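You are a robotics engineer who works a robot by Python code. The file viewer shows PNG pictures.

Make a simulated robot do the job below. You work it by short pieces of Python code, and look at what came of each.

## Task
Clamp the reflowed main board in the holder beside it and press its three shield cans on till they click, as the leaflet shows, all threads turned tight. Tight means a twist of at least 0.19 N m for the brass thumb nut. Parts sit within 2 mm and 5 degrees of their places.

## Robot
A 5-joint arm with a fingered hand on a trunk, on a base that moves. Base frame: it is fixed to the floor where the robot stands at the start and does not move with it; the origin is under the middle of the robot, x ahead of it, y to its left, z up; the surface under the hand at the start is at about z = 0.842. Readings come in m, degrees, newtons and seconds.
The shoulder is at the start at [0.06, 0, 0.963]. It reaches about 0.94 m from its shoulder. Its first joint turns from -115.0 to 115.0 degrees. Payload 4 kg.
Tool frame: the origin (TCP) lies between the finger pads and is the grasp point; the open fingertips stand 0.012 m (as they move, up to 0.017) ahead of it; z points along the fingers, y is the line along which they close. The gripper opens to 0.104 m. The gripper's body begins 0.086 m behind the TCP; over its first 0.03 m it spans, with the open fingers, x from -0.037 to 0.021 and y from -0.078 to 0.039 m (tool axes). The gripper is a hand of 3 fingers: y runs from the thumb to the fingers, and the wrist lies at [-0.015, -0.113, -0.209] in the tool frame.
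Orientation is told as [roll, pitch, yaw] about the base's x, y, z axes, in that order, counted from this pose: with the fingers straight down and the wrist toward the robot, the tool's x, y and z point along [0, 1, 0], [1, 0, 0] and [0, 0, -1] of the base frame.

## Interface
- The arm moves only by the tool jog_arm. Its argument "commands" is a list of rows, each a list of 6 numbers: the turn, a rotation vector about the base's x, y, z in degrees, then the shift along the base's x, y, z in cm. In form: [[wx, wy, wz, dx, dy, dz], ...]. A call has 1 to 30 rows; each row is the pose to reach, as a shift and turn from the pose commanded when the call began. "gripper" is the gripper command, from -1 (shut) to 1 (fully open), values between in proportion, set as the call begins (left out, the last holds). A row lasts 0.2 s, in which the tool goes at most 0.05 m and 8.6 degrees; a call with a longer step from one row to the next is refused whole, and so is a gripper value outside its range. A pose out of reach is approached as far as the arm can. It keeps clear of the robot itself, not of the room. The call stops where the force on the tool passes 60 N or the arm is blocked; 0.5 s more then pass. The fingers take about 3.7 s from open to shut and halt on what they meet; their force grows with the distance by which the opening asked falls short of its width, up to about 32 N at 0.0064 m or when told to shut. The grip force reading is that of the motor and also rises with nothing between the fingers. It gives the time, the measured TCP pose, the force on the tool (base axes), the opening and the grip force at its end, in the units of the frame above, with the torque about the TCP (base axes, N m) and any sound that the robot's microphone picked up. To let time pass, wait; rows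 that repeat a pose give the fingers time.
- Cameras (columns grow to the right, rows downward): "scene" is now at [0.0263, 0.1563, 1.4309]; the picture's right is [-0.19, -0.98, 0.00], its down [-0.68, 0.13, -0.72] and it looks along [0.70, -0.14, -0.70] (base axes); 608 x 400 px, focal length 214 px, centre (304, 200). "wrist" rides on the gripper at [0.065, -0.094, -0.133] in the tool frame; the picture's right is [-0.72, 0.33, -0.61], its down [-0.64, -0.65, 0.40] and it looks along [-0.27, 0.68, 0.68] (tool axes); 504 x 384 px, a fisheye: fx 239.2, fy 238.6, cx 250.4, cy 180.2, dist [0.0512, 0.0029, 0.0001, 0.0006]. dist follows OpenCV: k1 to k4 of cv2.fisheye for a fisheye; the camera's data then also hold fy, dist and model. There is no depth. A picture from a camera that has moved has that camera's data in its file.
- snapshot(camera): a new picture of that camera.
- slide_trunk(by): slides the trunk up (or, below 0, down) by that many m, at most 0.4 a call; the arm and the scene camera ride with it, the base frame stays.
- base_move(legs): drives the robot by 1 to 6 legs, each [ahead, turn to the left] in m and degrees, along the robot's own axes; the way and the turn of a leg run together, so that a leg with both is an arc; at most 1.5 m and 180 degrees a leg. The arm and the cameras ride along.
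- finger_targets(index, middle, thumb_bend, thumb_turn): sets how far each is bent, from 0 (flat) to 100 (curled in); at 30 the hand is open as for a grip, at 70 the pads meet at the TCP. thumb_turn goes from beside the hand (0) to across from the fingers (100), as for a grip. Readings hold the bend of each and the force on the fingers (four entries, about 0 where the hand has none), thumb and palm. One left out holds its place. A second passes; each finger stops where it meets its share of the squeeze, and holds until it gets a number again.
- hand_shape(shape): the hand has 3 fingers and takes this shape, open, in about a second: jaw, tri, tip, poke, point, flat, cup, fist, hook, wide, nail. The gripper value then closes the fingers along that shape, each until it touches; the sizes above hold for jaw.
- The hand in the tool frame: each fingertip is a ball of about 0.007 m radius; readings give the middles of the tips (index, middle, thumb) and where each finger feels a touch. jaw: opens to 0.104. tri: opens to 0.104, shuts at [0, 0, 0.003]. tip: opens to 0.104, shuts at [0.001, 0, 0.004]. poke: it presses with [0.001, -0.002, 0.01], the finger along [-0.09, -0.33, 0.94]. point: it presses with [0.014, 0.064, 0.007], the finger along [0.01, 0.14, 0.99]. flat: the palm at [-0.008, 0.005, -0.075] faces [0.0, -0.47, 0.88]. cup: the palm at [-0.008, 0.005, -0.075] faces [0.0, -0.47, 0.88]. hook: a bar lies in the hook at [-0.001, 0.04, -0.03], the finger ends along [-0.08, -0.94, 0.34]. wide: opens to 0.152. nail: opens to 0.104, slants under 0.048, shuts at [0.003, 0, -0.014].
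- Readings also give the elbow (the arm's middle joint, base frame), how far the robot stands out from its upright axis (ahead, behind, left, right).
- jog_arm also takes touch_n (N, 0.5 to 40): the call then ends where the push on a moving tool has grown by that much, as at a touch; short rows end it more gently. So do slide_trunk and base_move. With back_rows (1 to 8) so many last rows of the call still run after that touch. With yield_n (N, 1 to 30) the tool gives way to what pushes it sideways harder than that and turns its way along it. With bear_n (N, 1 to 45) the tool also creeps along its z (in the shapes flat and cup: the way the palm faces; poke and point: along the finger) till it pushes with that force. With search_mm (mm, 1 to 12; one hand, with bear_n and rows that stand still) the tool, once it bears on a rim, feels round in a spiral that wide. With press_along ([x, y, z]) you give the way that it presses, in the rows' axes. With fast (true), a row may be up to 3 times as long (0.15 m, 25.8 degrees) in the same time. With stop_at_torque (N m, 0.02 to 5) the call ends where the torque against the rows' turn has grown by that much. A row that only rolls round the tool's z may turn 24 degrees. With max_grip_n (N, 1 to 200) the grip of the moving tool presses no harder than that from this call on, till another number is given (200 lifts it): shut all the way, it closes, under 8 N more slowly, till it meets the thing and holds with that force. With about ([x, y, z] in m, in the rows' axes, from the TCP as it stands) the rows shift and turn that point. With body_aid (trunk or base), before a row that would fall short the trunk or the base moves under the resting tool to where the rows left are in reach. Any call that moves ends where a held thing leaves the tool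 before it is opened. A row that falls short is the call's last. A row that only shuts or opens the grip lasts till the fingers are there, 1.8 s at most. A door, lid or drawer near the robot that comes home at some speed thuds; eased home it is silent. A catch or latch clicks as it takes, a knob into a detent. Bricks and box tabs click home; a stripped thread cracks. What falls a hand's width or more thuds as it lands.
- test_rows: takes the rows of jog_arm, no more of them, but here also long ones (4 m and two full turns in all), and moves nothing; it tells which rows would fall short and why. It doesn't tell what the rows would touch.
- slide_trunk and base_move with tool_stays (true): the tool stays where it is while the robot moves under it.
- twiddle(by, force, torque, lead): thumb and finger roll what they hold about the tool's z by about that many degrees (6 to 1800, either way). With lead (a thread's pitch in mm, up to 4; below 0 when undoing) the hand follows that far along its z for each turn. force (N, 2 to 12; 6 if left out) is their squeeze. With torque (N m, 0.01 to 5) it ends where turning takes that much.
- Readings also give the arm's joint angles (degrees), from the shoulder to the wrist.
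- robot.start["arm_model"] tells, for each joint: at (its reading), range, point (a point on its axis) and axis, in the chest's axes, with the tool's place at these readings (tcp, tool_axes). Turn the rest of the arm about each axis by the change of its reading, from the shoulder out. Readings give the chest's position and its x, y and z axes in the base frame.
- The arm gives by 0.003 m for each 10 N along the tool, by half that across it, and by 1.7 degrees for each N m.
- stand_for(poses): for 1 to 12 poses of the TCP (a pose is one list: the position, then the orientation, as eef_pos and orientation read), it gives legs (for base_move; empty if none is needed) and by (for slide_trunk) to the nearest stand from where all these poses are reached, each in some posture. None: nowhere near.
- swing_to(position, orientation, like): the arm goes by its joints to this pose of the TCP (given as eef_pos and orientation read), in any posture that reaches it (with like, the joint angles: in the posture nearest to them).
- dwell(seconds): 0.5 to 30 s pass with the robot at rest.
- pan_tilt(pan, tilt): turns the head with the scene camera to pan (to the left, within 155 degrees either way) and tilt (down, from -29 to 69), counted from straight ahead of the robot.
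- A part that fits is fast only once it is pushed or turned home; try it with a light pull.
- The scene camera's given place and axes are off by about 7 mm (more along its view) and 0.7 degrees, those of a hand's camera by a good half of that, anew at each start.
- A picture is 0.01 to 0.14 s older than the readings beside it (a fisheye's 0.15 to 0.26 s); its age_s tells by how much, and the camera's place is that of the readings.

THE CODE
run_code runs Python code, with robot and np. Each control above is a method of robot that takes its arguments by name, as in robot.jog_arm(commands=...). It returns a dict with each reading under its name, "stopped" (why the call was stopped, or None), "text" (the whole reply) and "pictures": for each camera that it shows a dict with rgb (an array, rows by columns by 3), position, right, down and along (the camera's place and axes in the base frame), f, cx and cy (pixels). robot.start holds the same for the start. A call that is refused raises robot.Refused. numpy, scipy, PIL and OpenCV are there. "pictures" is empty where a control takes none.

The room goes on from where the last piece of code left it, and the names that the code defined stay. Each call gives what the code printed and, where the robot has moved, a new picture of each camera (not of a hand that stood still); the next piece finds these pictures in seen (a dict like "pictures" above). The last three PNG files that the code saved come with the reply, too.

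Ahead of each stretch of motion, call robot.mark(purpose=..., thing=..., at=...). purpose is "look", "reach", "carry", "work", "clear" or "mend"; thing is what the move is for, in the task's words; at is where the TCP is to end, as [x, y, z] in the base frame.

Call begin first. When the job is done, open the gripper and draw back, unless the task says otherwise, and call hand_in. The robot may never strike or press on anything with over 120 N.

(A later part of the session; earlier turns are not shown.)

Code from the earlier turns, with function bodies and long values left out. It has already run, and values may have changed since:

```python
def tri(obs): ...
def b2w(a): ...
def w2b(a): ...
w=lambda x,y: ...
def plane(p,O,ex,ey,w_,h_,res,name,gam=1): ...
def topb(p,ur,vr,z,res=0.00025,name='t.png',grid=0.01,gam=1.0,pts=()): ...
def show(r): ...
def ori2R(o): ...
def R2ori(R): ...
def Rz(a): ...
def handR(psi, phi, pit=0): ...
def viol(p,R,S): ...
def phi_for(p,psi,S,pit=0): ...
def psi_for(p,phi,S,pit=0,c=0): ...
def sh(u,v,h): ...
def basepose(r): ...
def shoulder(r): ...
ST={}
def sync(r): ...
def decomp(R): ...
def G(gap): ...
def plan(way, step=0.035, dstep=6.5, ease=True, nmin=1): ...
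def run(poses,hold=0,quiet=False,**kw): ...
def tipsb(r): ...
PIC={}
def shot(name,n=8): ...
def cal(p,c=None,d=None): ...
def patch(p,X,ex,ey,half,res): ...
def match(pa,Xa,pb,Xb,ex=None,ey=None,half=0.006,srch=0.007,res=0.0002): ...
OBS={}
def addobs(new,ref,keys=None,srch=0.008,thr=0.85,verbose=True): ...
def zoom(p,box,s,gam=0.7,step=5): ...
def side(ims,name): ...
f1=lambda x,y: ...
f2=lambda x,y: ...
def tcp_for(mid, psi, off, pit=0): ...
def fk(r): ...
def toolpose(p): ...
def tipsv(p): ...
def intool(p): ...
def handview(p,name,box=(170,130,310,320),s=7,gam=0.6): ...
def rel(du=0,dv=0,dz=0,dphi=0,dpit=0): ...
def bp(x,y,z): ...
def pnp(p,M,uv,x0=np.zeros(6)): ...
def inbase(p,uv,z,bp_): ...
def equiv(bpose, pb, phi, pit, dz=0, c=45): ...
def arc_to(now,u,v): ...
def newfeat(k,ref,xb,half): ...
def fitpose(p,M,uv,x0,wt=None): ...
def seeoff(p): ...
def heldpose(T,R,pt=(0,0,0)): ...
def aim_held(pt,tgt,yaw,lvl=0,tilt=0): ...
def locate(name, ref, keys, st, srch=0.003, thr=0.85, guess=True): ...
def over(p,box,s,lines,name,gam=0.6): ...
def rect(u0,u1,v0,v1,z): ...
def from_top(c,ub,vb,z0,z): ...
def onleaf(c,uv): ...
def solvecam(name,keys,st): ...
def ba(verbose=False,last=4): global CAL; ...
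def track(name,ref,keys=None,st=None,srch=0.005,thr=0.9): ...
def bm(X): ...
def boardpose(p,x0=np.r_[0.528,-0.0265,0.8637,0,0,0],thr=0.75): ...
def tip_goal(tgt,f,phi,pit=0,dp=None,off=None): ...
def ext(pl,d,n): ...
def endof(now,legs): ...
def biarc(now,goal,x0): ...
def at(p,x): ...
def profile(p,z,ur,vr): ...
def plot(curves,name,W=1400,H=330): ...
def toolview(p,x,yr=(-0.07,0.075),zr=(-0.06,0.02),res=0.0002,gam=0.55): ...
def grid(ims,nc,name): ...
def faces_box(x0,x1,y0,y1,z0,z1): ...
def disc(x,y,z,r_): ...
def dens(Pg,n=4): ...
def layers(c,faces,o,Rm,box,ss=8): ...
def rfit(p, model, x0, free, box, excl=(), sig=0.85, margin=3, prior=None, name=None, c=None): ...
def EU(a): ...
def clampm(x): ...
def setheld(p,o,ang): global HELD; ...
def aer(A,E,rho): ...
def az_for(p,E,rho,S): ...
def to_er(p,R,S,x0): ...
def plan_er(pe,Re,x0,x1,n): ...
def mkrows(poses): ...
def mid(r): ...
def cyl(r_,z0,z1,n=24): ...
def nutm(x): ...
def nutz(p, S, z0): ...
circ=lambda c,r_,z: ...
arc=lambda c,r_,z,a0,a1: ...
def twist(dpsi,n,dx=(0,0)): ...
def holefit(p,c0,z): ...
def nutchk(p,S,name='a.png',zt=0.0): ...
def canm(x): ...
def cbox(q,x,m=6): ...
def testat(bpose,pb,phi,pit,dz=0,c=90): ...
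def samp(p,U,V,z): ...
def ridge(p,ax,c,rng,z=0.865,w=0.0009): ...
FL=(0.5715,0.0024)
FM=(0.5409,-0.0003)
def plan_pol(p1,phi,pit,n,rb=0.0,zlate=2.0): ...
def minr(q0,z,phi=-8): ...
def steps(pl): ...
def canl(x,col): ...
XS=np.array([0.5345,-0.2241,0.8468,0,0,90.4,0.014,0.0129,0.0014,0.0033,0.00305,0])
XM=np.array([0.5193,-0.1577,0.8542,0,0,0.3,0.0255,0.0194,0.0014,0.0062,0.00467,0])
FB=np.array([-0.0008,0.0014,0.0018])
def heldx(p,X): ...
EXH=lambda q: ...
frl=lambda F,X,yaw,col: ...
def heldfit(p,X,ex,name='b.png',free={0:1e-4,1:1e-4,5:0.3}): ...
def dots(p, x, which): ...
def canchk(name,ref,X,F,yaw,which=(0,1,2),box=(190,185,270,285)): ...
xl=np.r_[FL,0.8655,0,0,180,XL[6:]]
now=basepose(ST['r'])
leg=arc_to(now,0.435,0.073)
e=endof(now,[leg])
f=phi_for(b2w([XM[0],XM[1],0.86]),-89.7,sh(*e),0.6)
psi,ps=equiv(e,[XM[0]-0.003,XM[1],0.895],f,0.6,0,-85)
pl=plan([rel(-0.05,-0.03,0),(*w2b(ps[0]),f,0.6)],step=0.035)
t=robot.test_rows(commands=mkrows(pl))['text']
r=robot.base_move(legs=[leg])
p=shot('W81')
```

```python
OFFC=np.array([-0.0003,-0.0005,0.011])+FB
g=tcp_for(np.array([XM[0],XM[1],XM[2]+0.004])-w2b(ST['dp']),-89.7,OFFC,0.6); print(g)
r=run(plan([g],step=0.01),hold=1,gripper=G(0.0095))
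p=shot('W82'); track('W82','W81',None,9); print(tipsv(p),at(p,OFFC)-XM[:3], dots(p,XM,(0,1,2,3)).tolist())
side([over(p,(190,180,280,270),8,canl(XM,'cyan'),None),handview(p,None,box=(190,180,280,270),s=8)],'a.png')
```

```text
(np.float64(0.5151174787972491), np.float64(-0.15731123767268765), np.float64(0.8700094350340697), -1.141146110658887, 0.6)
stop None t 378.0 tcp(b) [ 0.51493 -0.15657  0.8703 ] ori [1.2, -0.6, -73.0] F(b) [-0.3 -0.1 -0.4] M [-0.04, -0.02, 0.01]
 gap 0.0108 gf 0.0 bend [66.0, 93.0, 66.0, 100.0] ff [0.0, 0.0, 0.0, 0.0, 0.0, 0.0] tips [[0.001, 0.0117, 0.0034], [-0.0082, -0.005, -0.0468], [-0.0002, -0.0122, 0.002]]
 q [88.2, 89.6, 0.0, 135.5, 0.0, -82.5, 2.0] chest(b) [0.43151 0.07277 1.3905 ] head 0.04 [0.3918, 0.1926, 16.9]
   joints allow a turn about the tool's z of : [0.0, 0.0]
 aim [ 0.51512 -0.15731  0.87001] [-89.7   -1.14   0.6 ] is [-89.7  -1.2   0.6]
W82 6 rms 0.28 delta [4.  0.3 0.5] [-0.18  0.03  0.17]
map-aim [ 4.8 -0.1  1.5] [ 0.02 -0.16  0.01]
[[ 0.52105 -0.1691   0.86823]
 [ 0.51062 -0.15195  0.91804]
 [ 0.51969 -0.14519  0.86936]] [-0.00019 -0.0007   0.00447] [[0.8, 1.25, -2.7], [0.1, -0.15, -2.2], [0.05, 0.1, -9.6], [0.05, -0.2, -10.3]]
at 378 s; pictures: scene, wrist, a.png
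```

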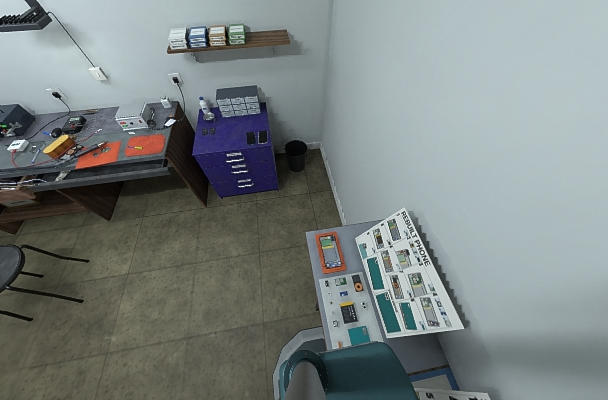

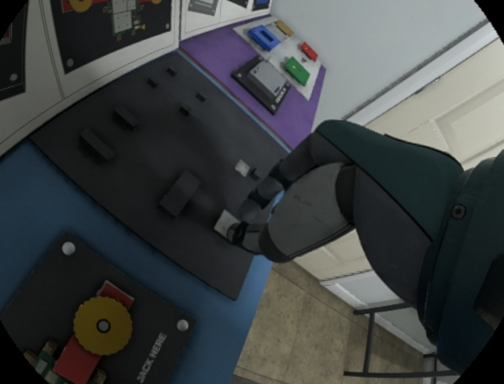

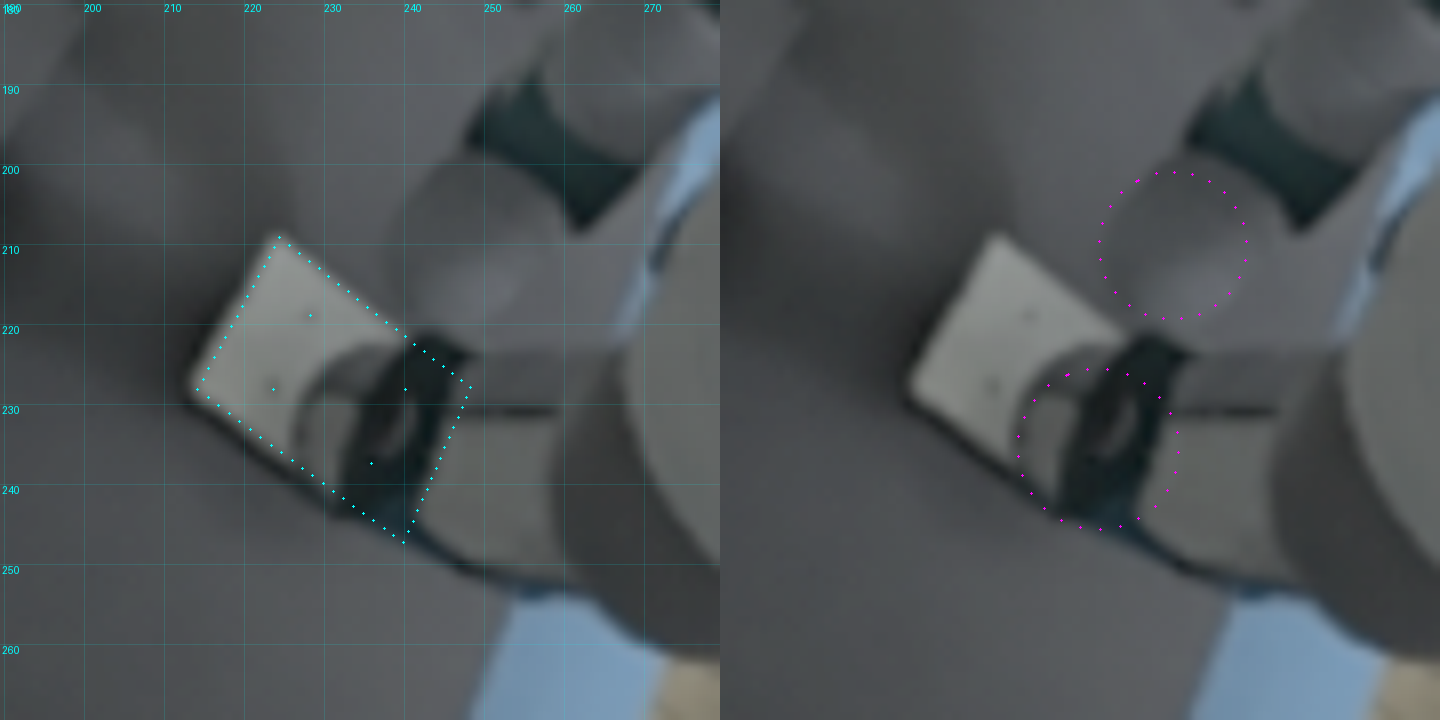

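```python
pl=ext(plan([rel(0.0002,0.0011,-0.0014)],ease=False),(0,0,-0.0013),3)
r=run(pl,hold=2,touch_n=2.5); print(r.get('touch'))
p=shot('W83'); track('W83','W82',None,9); print(tipsv(p),at(p,OFFC)-XM[:3], dots(p,XM,(2,3)).tolist())
side([over(p,(190,180,280,270),8,canl(XM,'cyan'),None),handview(p,None,box=(190,180,280,270),s=8)],'a.png')
```

```text
stop None t 379.4 tcp(b) [ 0.51513 -0.1559   0.8648 ] ori [1.3, -0.5, -73.0] F(b) [ 0.1 -0.   1.1] M [-0.03, 0.04, 0.02]
 gap 0.0108 gf 0.1 bend [66.0, 93.0, 66.0, 100.0] ff [0.2, 0.0, 0.2, 0.0, 0.0, 0.0] tips [[0.001, 0.0117, 0.0034], [-0.0082, -0.005, -0.0468], [-0.0006, -0.0134, 0.0026]]
 q [88.2, 90.5, 0.0, 134.5, 0.0, -82.5, 2.1] chest(b) [0.43151 0.07277 1.3905 ] head 0.05 [0.3919, 0.1926, 16.9]
   mean force : [0.14, 0.02, 0.39]
   joints allow a turn about the tool's z of : [0.0, 0.0]
 aim [ 0.51532 -0.15621  0.86471] [-89.59  -1.14   0.6 ] is [-89.7  -1.3   0.5]
None
W83 6 rms 0.3 delta [3.5 1.2 1.9] [-0.16  0.02  0.19]
map-aim [4.9 0.3 1.1] [ 0.01 -0.17 -0.08]
[[ 0.52134 -0.16761  0.86254]
 [ 0.51089 -0.15045  0.91235]
 [ 0.51958 -0.14251  0.86305]] [ 0.0001   0.00079 -0.00121] [[0.1, 0.05, -8.5], [0.5, -0.35, -11.1]]
at 379 s; pictures: scene, wrist, a.png
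```

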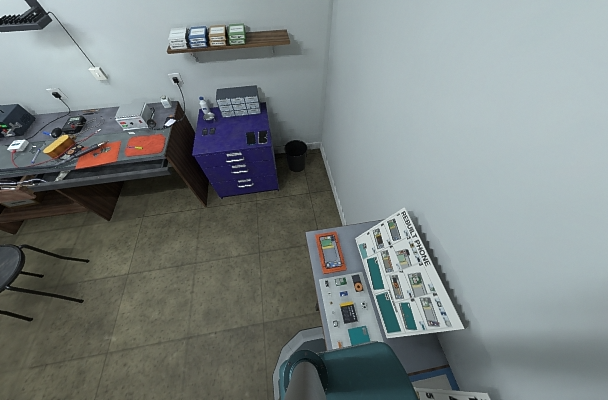

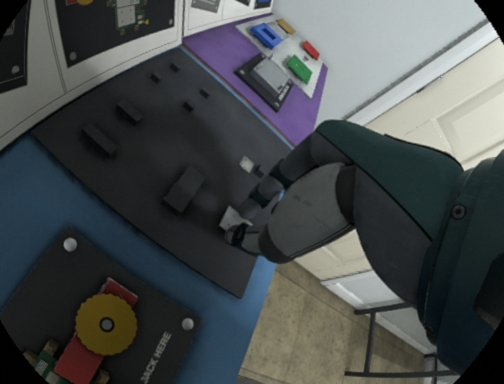

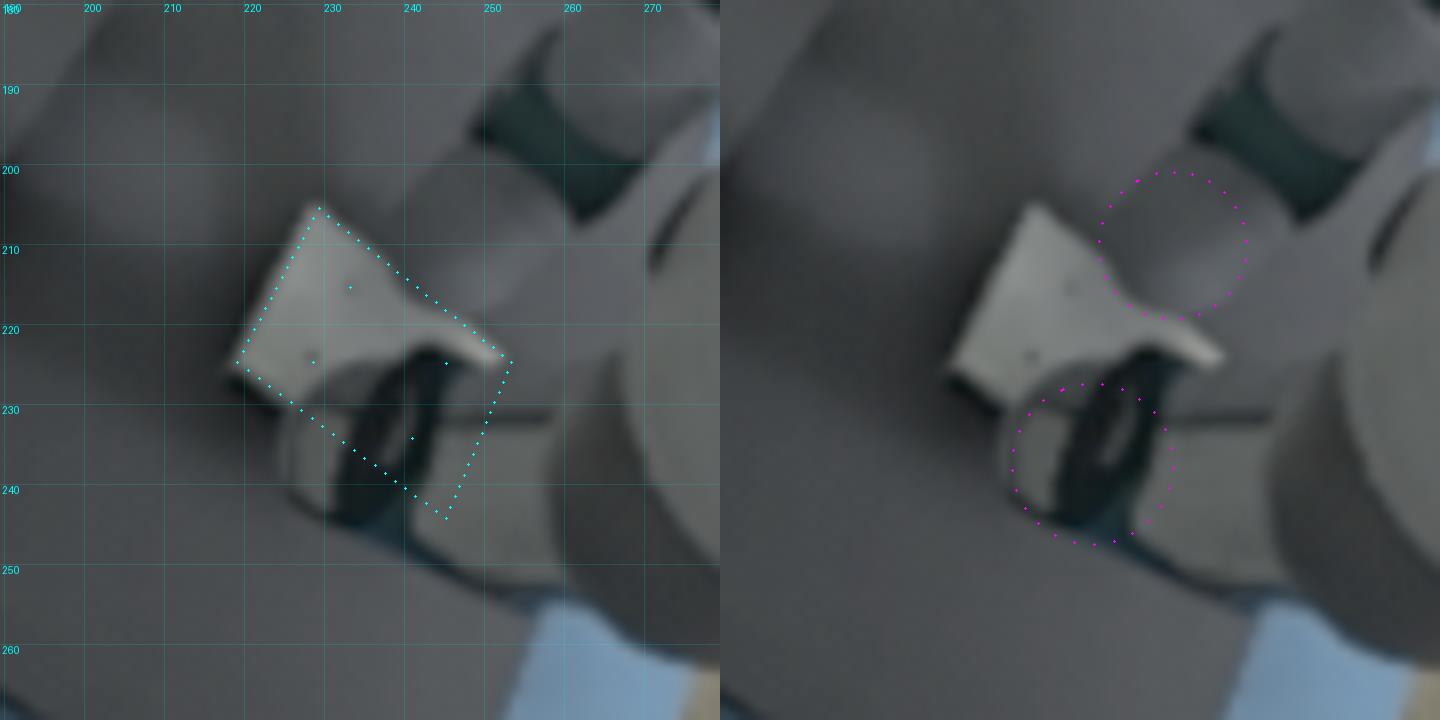

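```python
r=run(ext([],(0,-0.0005,-0.0008),1),hold=1,quiet=True); print(r['force'],r.get('mean force'),r['finger forces'],r.get('touch'))
r=run([(ST['p'],ST['R'])],gripper=-1,max_grip_n=4.5); print(r.get('touch'))
OBS.pop('med',None)
p=shot('W84'); track('W84','W83',None,9); print(tipsv(p),at(p,OFFC)-XM[:3], dots(p,XM,(2,3)).tolist())
side([over(p,(190,180,280,270),8,canl(XM,'cyan'),None),handview(p,None,box=(190,180,280,270),s=8)],'a.png')
```

```text
[0.2, 0.5, 1.8] None [0.5, 0.0, 0.0, 0.0, 0.7, 0.0] [[0.0008, 0.0092, 0.0094], None, [-0.0007, -0.0114, 0.0096]]
stop None t 381.2 tcp(b) [ 0.51502 -0.1566   0.8649 ] ori [1.3, -0.6, -73.2] F(b) [-0.1 -0.4  3.4] M [-0.06, 0.03, -0.01]
 gap 0.0015 gf 4.7 bend [69.0, 95.0, 68.0, 100.0] ff [7.1, 0.0, 0.1, 0.1, 4.7, 0.1] tips [[0.0013, 0.007, 0.0036], [-0.0086, -0.0042, -0.0507], [0.0008, -0.0112, 0.0021]]
 q [88.2, 90.4, 0.0, 134.5, 0.0, -82.4, 2.0] chest(b) [0.43154 0.07287 1.3905 ] head 0.04 [0.3918, 0.1926, 16.9]
   mean force : [-0.04, -0.15, 3.4]
   touch : [[-0.003, 0.0077, 0.0112], None, [-0.0053, -0.0104, 0.0108]]
   joints allow a turn about the tool's z of : [0.0, 0.0]
 aim [ 0.51532 -0.15671  0.86391] [-89.59  -1.14   0.6 ] is [-89.9  -1.3   0.6]
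[[-0.003, 0.0077, 0.0112], None, [-0.0053, -0.0104, 0.0108]]
W84 6 rms 0.29 delta [ 4.  -0.1  0.3] [-0.05 -0.    0.03]
map-aim [ 4.7 -0.6  2.1] [-0.1  -0.17 -0.11]
[[ 0.52143 -0.16436  0.86251]
 [ 0.51022 -0.15256  0.91643]
 [ 0.5208  -0.14614  0.86378]] [-0.00009 -0.00068 -0.00101] [[0.15, 0.1, -11.9], [0.35, 0.15, -6.9]]
at 381 s; pictures: scene, wrist, a.png
```

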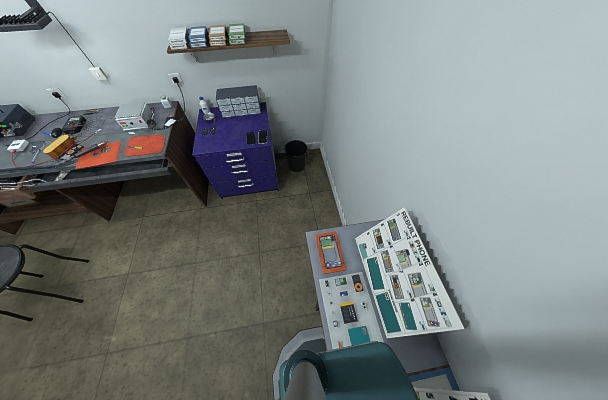

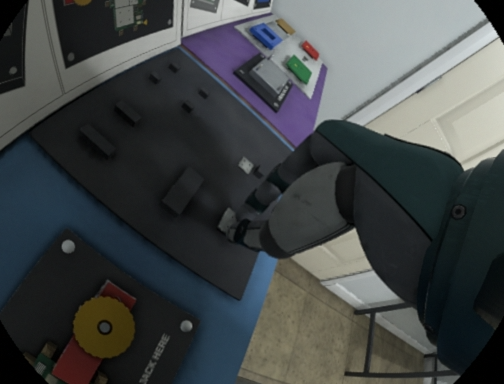

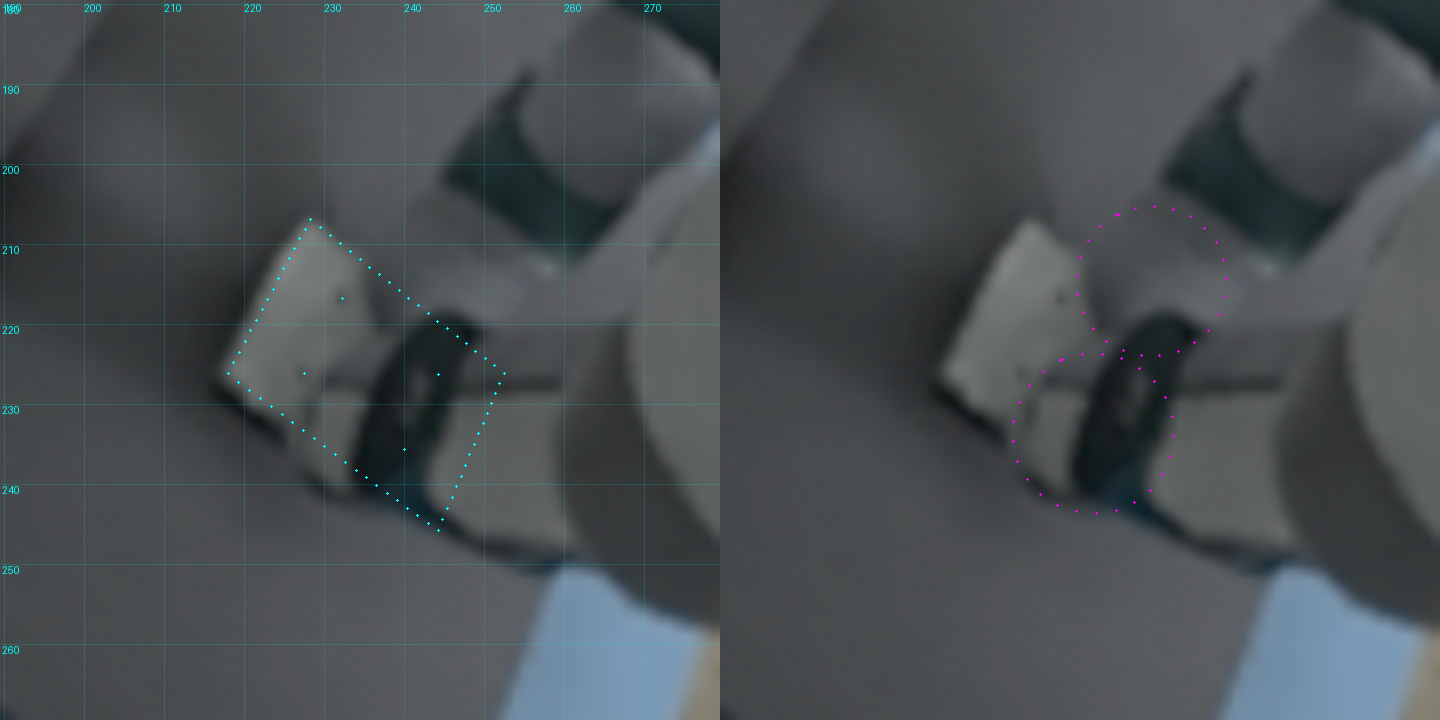

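```python
robot.mark(purpose='carry',thing='medium shield can',at=list(map(float,b2w([*FM,0.878]))))
setheld(PIC['W84'],XM[:3]+[0.00015,0.0001,0],XM[3:6])
r=run(ext(ext([],(0,0,0.002),2),(0,0,0.004),2),hold=1); print(r.get('touch'))
p=shot('W85'); track('W85','W84',None,9); print(dots(p,heldx(p,XM),(2,3)).tolist())
side([over(p,(190,180,280,270),8,canl(heldx(p,XM),'cyan'),None),handview(p,None,box=(190,180,280,270),s=8)],'a.png')
```

```text
stop None t 382.4 tcp(b) [ 0.51606 -0.15733  0.8752 ] ori [1.2, -0.5, -73.1] F(b) [-0.8  0.5 -0.4] M [0.01, 0.02, -0.01]
 gap 0.0006 gf 5.1 bend [68.0, 98.0, 68.0, 100.0] ff [5.5, 0.0, 0.1, 0.1, 4.2, 0.0] tips [[0.001, 0.0058, 0.0039], [-0.0085, -0.0041, -0.0556], [0.0008, -0.0112, 0.0021]]
 q [88.2, 88.7, 0.0, 136.3, 0.0, -82.5, 2.0] chest(b) [0.43154 0.07287 1.3905 ] head 0.05 [0.3919, 0.1926, 16.9]
   touch : [[-0.004, 0.0081, 0.0113], None, [-0.0067, -0.0106, 0.0115]]
   joints allow a turn about the tool's z of : [0.0, 0.0]
 aim [ 0.51532 -0.15671  0.87591] [-89.6   -1.14   0.6 ] is [-89.8  -1.2   0.5]
[[-0.004, 0.0081, 0.0113], None, [-0.0067, -0.0106, 0.0115]]
W85 6 rms 0.3 delta [ 4.3  1.9 -1.1] [-0.12  0.03  0.12]
map-aim [ 4.8 -0.4 -1. ] [-0.08 -0.12 -0.09]
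[[0.75, 0.75, -10.8], [1.1, 0.65, -5.7]]
at 382 s; pictures: scene, wrist, a.png
```

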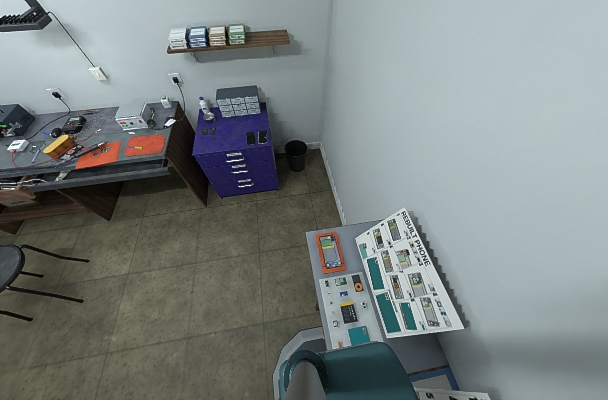

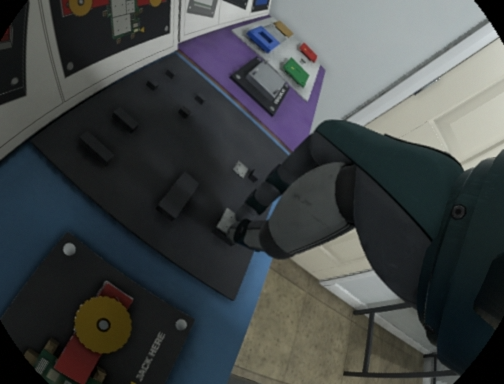

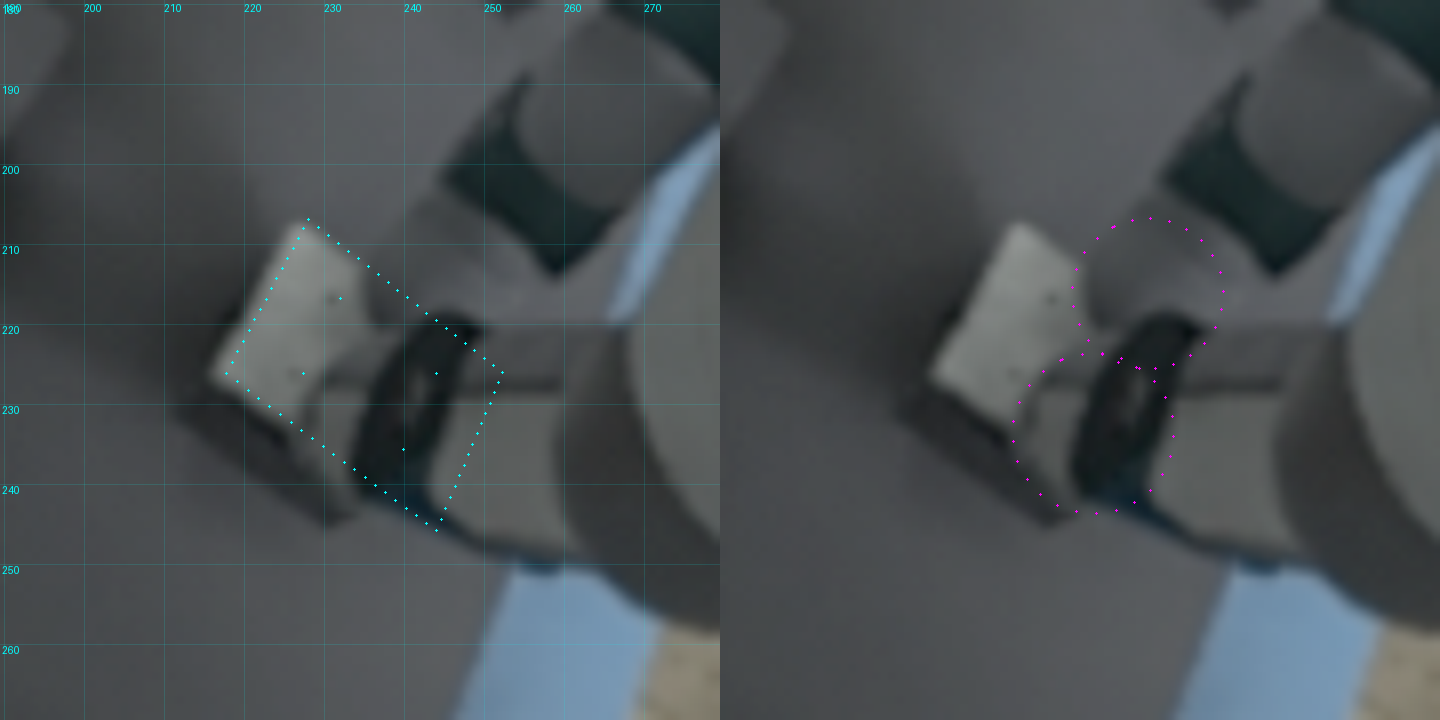

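```python
x=heldx(p,XM); tl=6.5; x[:3]+=[0.0002,-0.0001,-0.0053*np.radians(tl)]; x[4]+=tl; print(dots(p,x,(2,3)).tolist()); setheld(p,x[:3],x[3:6])
r=run(plan([rel(dz=0.008),(0.545,-0.222,0.916,-5,0.6)],step=0.03),quiet=True); print(r['stopped'],r['finger forces']); assert r['stopped'] is None
Rr=0.2; r=robot.base_move(legs=[[-Rr*np.pi/2,90]]); sync(r); print(r['stopped'],r.get('cut short'),basepose(r),w2b(r['eef_pos']),r['finger forces']); assert r['stopped'] is None
ST['dp']=b2w([0.001,-0.003,0]); ST['dR']=np.eye(3)
g=aim_held((0,0,0),[FM[0]-0.001,FM[1]-0.001,0.877],90,lvl=0); assert abs(g[4])<2
r=run(plan([(g[0]-0.003,g[1]-0.002,0.905,g[3],g[4]),g],step=0.015),hold=1); print(r.get('touch'))
p=shot('W86'); p['delta']=PIC['W74']['delta'].copy(); track('W86','W80',None,10,srch=0.008,thr=0.88)
x=heldx(p,XM); print('off',(x[:3]-[*FM,0.865])*1e3,x[3:6]); print(dots(p,x,(2,3)).tolist())
side([over(p,(190,170,280,270),9,canl(x,'cyan')+frl(FM,XM,90,'yellow'),None),zoom(p,(190,170,280,270),9,0.9,step=1000)],'a.png')
```

```text
[[0.15, -0.1, -11.8], [0.3, -0.05, -5.4]]
None [5.5, 0.0, 0.0, 0.1, 4.3, 0.0]
None leg 1 [ 0.22851 -0.12817 89.81759] [ 0.52665 -0.01622  0.9165 ] [5.4, 0.1, 0.1, 0.0, 4.2, 0.0]
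aim [ 0.53852  0.00088  0.88938 -6.7654   0.6973 ] part angles [ 0.  1. 90.]
stop None t 389.3 tcp(b) [ 0.53689 -0.00019  0.8896 ] ori [6.8, -0.8, 16.5] F(b) [ 0.6 -0.7  0.2] M [0.0, 0.0, -0.01]
 gap 0.0006 gf 4.4 bend [68.0, 98.0, 68.0, 100.0] ff [5.3, 0.0, 0.0, 0.0, 4.3, 0.0] tips [[0.001, 0.0058, 0.0039], [-0.0085, -0.0041, -0.0556], [0.0008, -0.0112, 0.0021]]
 q [81.2, 79.1, 0.0, 131.2, 0.0, -68.7, 11.1] chest(b) [ 0.22855 -0.12839  1.3904 ] head 89.83 [0.2576, -0.0541, 106.2]
   touch : [[-0.003, 0.0083, 0.0113], None, [-0.006, -0.01, 0.0116]]
   joints allow a turn about the tool's z of : [0.0, 0.0]
 aim [0.53852 0.00088 0.88938] [-0.06 -6.77  0.7 ] is [-0.2 -6.8  0.8]
[[-0.003, 0.0083, 0.0113], None, [-0.006, -0.01, 0.0116]]
W86 10 rms 0.2 delta [ 0.8 -4.   1.5] [ 0.02 -0.01  0.24]
map-aim [ 0.3 -3.1  0.4] [ 0.19 -0.16  0.1 ]
off [-1.69128 -1.10692 12.4439 ] [-0.1642   0.85362 90.09309]
[[0.05, 0.15, -11.8], [0.05, 0.25, -6.1]]
at 389 s; pictures: scene, wrist, a.png
```

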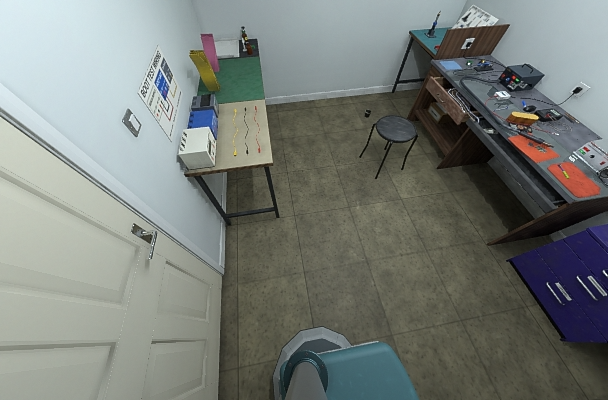

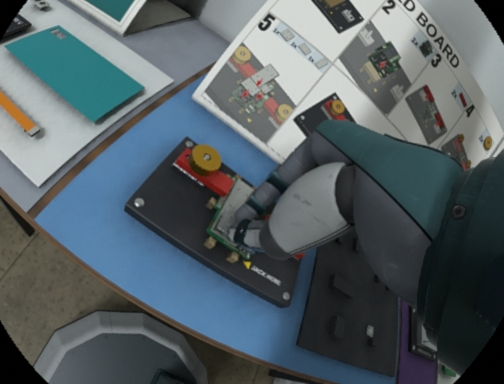

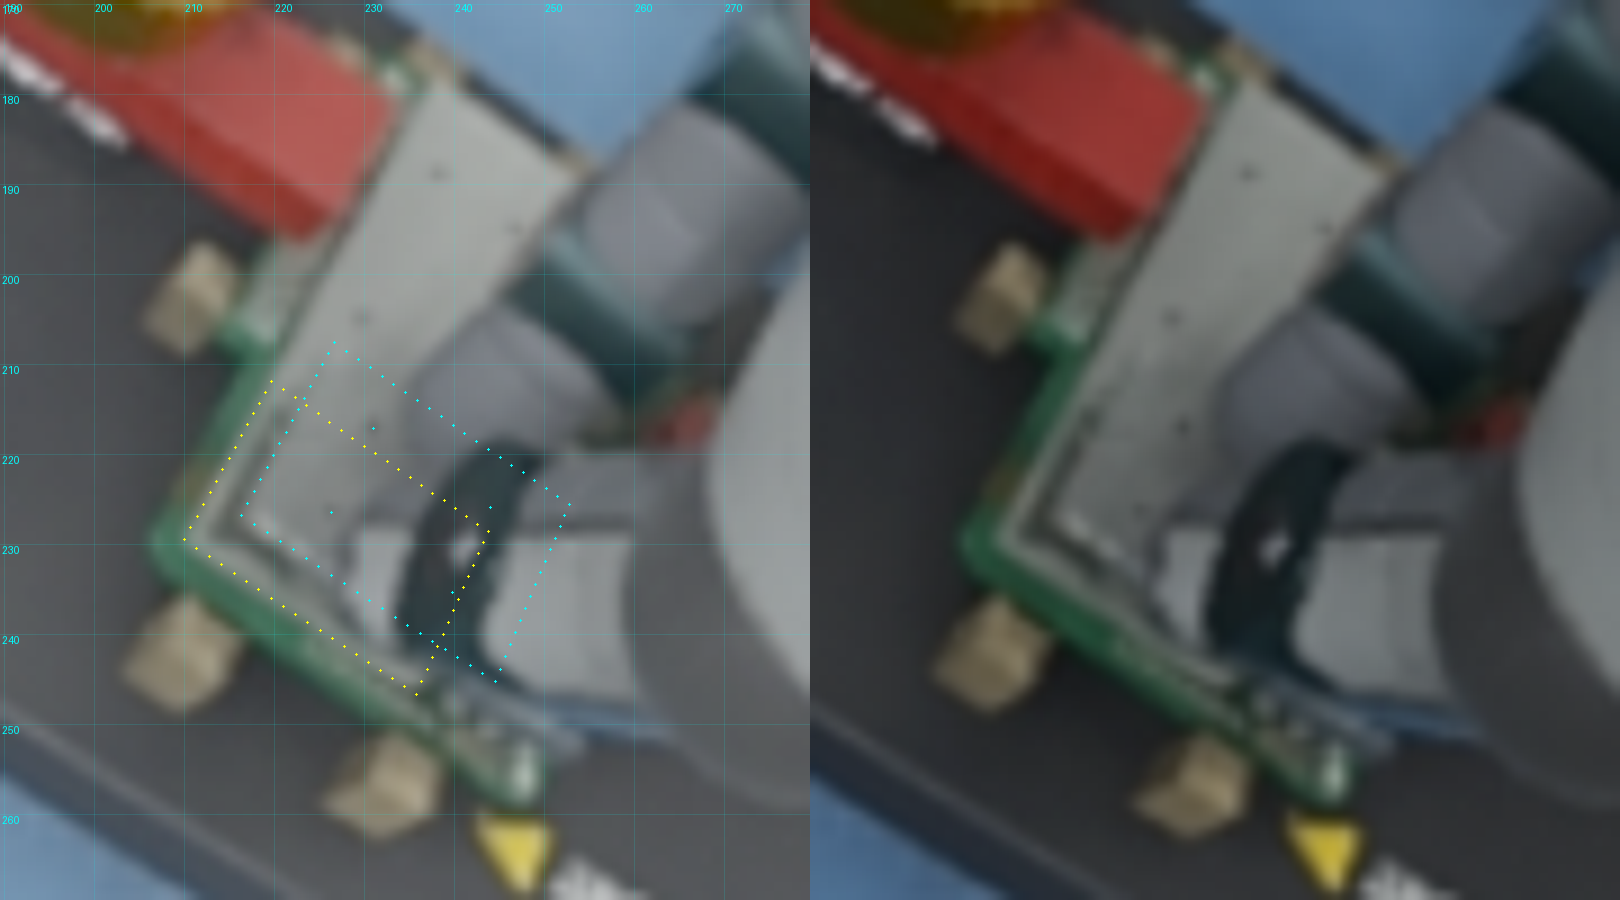

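```python
for k in ('b_nl','b_nr','b_chip','b_tiny','b_hole','b_conn'): OBS[k].pop('W86',None)
r=run(plan([rel(0.0014,0.0012,-0.004),rel(0.0014,0.0012,-0.008)],step=0.003),hold=1,touch_n=3,quiet=True); print(r['stopped'],r['force'])
p=canchk('W87','W86',XM,FM,90,which=(2,3),box=(190,175,270,265))
```

```text
None [0.8, -1.3, -0.3]
W87 9 rms 0.15 delta [ 0.2 -3.  -0.4] [-0.09  0.1   0.18]
map-aim [ 0.2 -2.4 -0.4] [ 0.14 -0.08  0.09]
off [-0.33983  0.87316  3.62946] [-0.07721  0.90462 90.30245]
[[0.3, -0.0, -10.0], [0.3, -0.15, -5.8]]
at 391 s; pictures: scene, wrist, a.png
```

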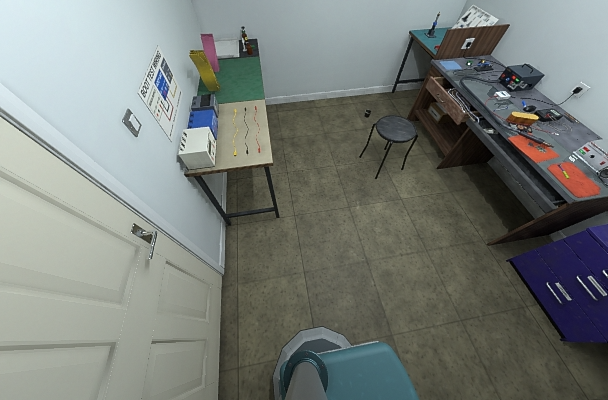

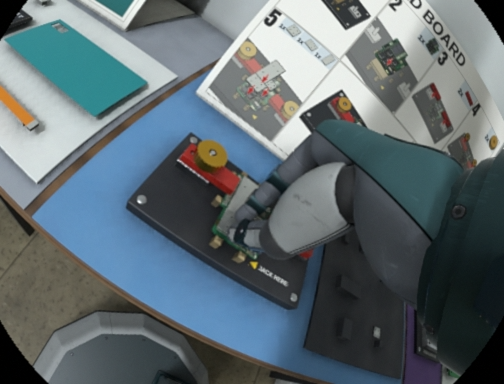

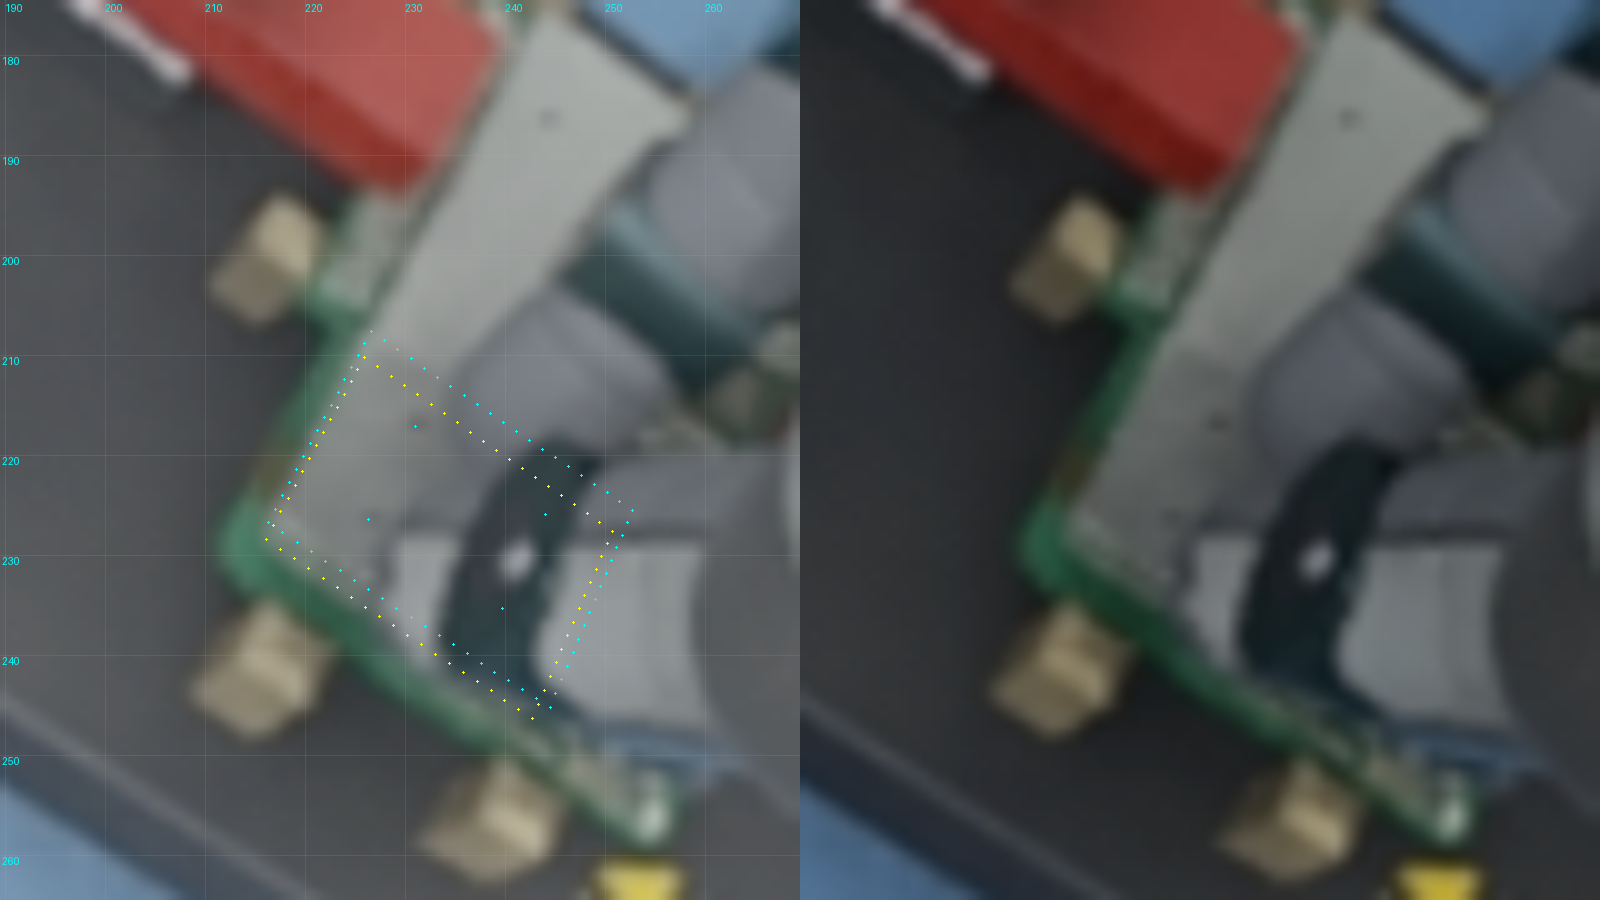

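```python
r=run(ext(ext([],(0.0,-0.0008,-0.0005),1),(0,0,-0.0007),3),hold=2,touch_n=2.5); print(r.get('touch'))
p=canchk('W88','W87',XM,FM,90,which=(2,3),box=(190,175,270,265))
```

```text
(synced)
stop stopped in row 5: the force on the tool changed by as much as was asked; the commanded pose now lies on the row's line, as far along as the tool got t 392.4 tcp(b) [0.53989 0.00006 0.8799 ] ori [6.8, -0.8, 16.7] F(b) [0.5 0.  0.7] M [-0.01, -0.01, 0.01]
 gap 0.0005 gf 4.7 bend [68.0, 98.0, 68.0, 100.0] ff [6.1, 0.0, 0.0, 0.1, 4.5, 0.0] tips [[0.001, 0.0058, 0.0039], [-0.0085, -0.0041, -0.0556], [0.0008, -0.0112, 0.0021]]
 q [81.1, 80.6, 0.0, 129.4, 0.0, -68.4, 10.9] chest(b) [ 0.22845 -0.12836  1.3904 ] head 89.82 [0.2576, -0.0541, 106.2]
   touch : [[-0.0038, 0.0078, 0.0111], None, [-0.0064, -0.0107, 0.0113]]
   joints allow a turn about the tool's z of : [0.0, 0.0]
   stopped in row 5 : the force on the tool changed by as much as was asked; the commanded pose now lies on the row's line, as far along as the tool got
 aim [0.53992 0.00128 0.87878] [ 0.01 -6.77  0.7 ] is [-0.  -6.8  0.8]
[[-0.0038, 0.0078, 0.0111], None, [-0.0064, -0.0107, 0.0113]]
W88 8 rms 0.21 delta [ 0.9 -3.6  0.9] [-0.05  0.13  0.03]
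map-aim [ 0.1 -0.9 -0.3] [-0.01  0.17  0.1 ]
off [-0.54821  0.24031  2.21402] [ 0.06918  1.02511 90.16464]
[[0.15, 0.15, -8.4], [0.05, 0.25, -5.7]]
at 392 s; pictures: scene, wrist, a.png
```

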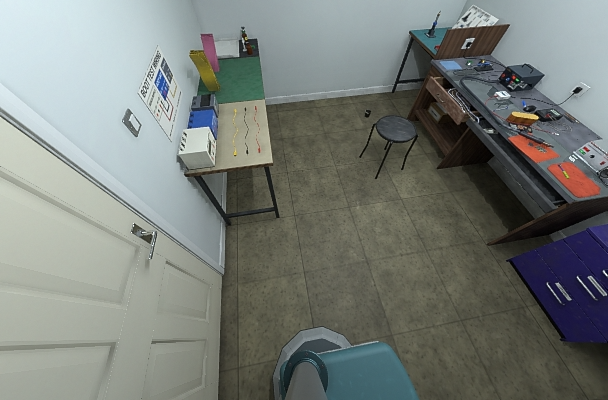

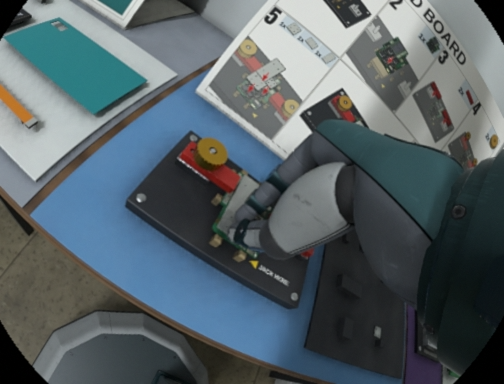

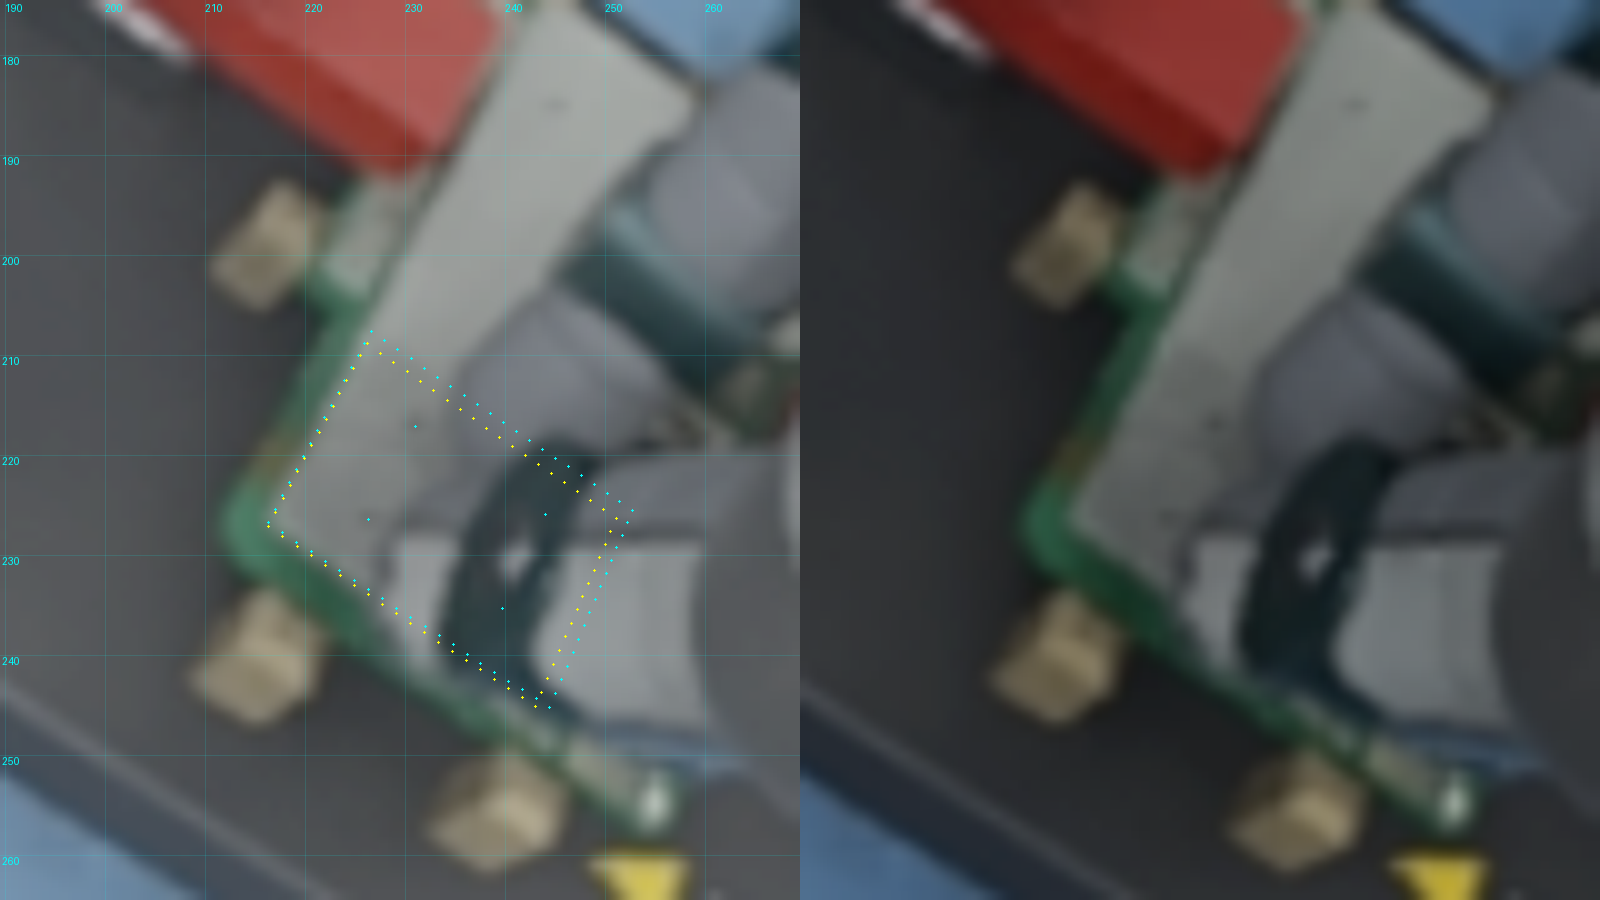

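```python
r=run([(ST['p'],ST['R'])],gripper=G(0.0105),quiet=True); print(r['stopped'],r['force'],r['finger_gap'],r['finger forces'],r.get('heard'))
r=run(ext(ext([],(0,0,0.003),1),(0,0.001,0.0015),2),hold=1)
p=shot('W89'); track('W89','W88',None,10); xm=np.r_[FM,0.8661,0,0,90,XM[6:]]; print(dots(p,xm,(2,3)).tolist()); print(tipsv(p))
side([over(p,(190,175,270,265),10,canl(xm,'cyan'),None),zoom(p,(190,175,270,265),10,0.9,step=1000)],'a.png')
```

```text
None [-0.2, 0.1, 1.2] 0.0117 [0.6, 0.0, 0.1, 0.0, 0.0, 0.1] None
stop None t 394.5 tcp(b) [0.54088 0.00268 0.8839 ] ori [6.9, -0.8, 16.8] F(b) [ 0.5 -0.   0.3] M [0.01, 0.02, 0.02]
 gap 0.012 gf 0.1 bend [65.0, 93.0, 65.0, 100.0] ff [0.0, 0.1, 0.1, 0.0, 0.0, 0.0] tips [[0.0013, 0.0115, 0.004], [-0.0088, -0.0038, -0.0463], [0.0003, -0.0135, 0.0028]]
 q [80.8, 79.6, 0.0, 130.3, 0.0, -68.2, 11.1] chest(b) [ 0.22845 -0.12836  1.3904 ] head 89.82 [0.2576, -0.0542, 106.2]
   joints allow a turn about the tool's z of : [0.0, 0.0]
 aim [0.53989 0.00206 0.8859 ] [ 0.11 -6.8   0.8 ] is [ 0.1 -6.9  0.8]
W89 8 rms 0.2 delta [-0.5 -2.8 -1.8] [-0.07  0.08  0.14]
map-aim [-0.1 -2.1 -2.1] [0.12 0.14 0.14]
[[0.35, -0.05, -17.3], [0.15, -0.1, -8.5]]
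[[ 0.55134  0.00175  0.88007]
 [ 0.53554 -0.01441  0.92861]
 [ 0.52633  0.0005   0.88085]]
at 395 s; pictures: scene, wrist, a.png
```

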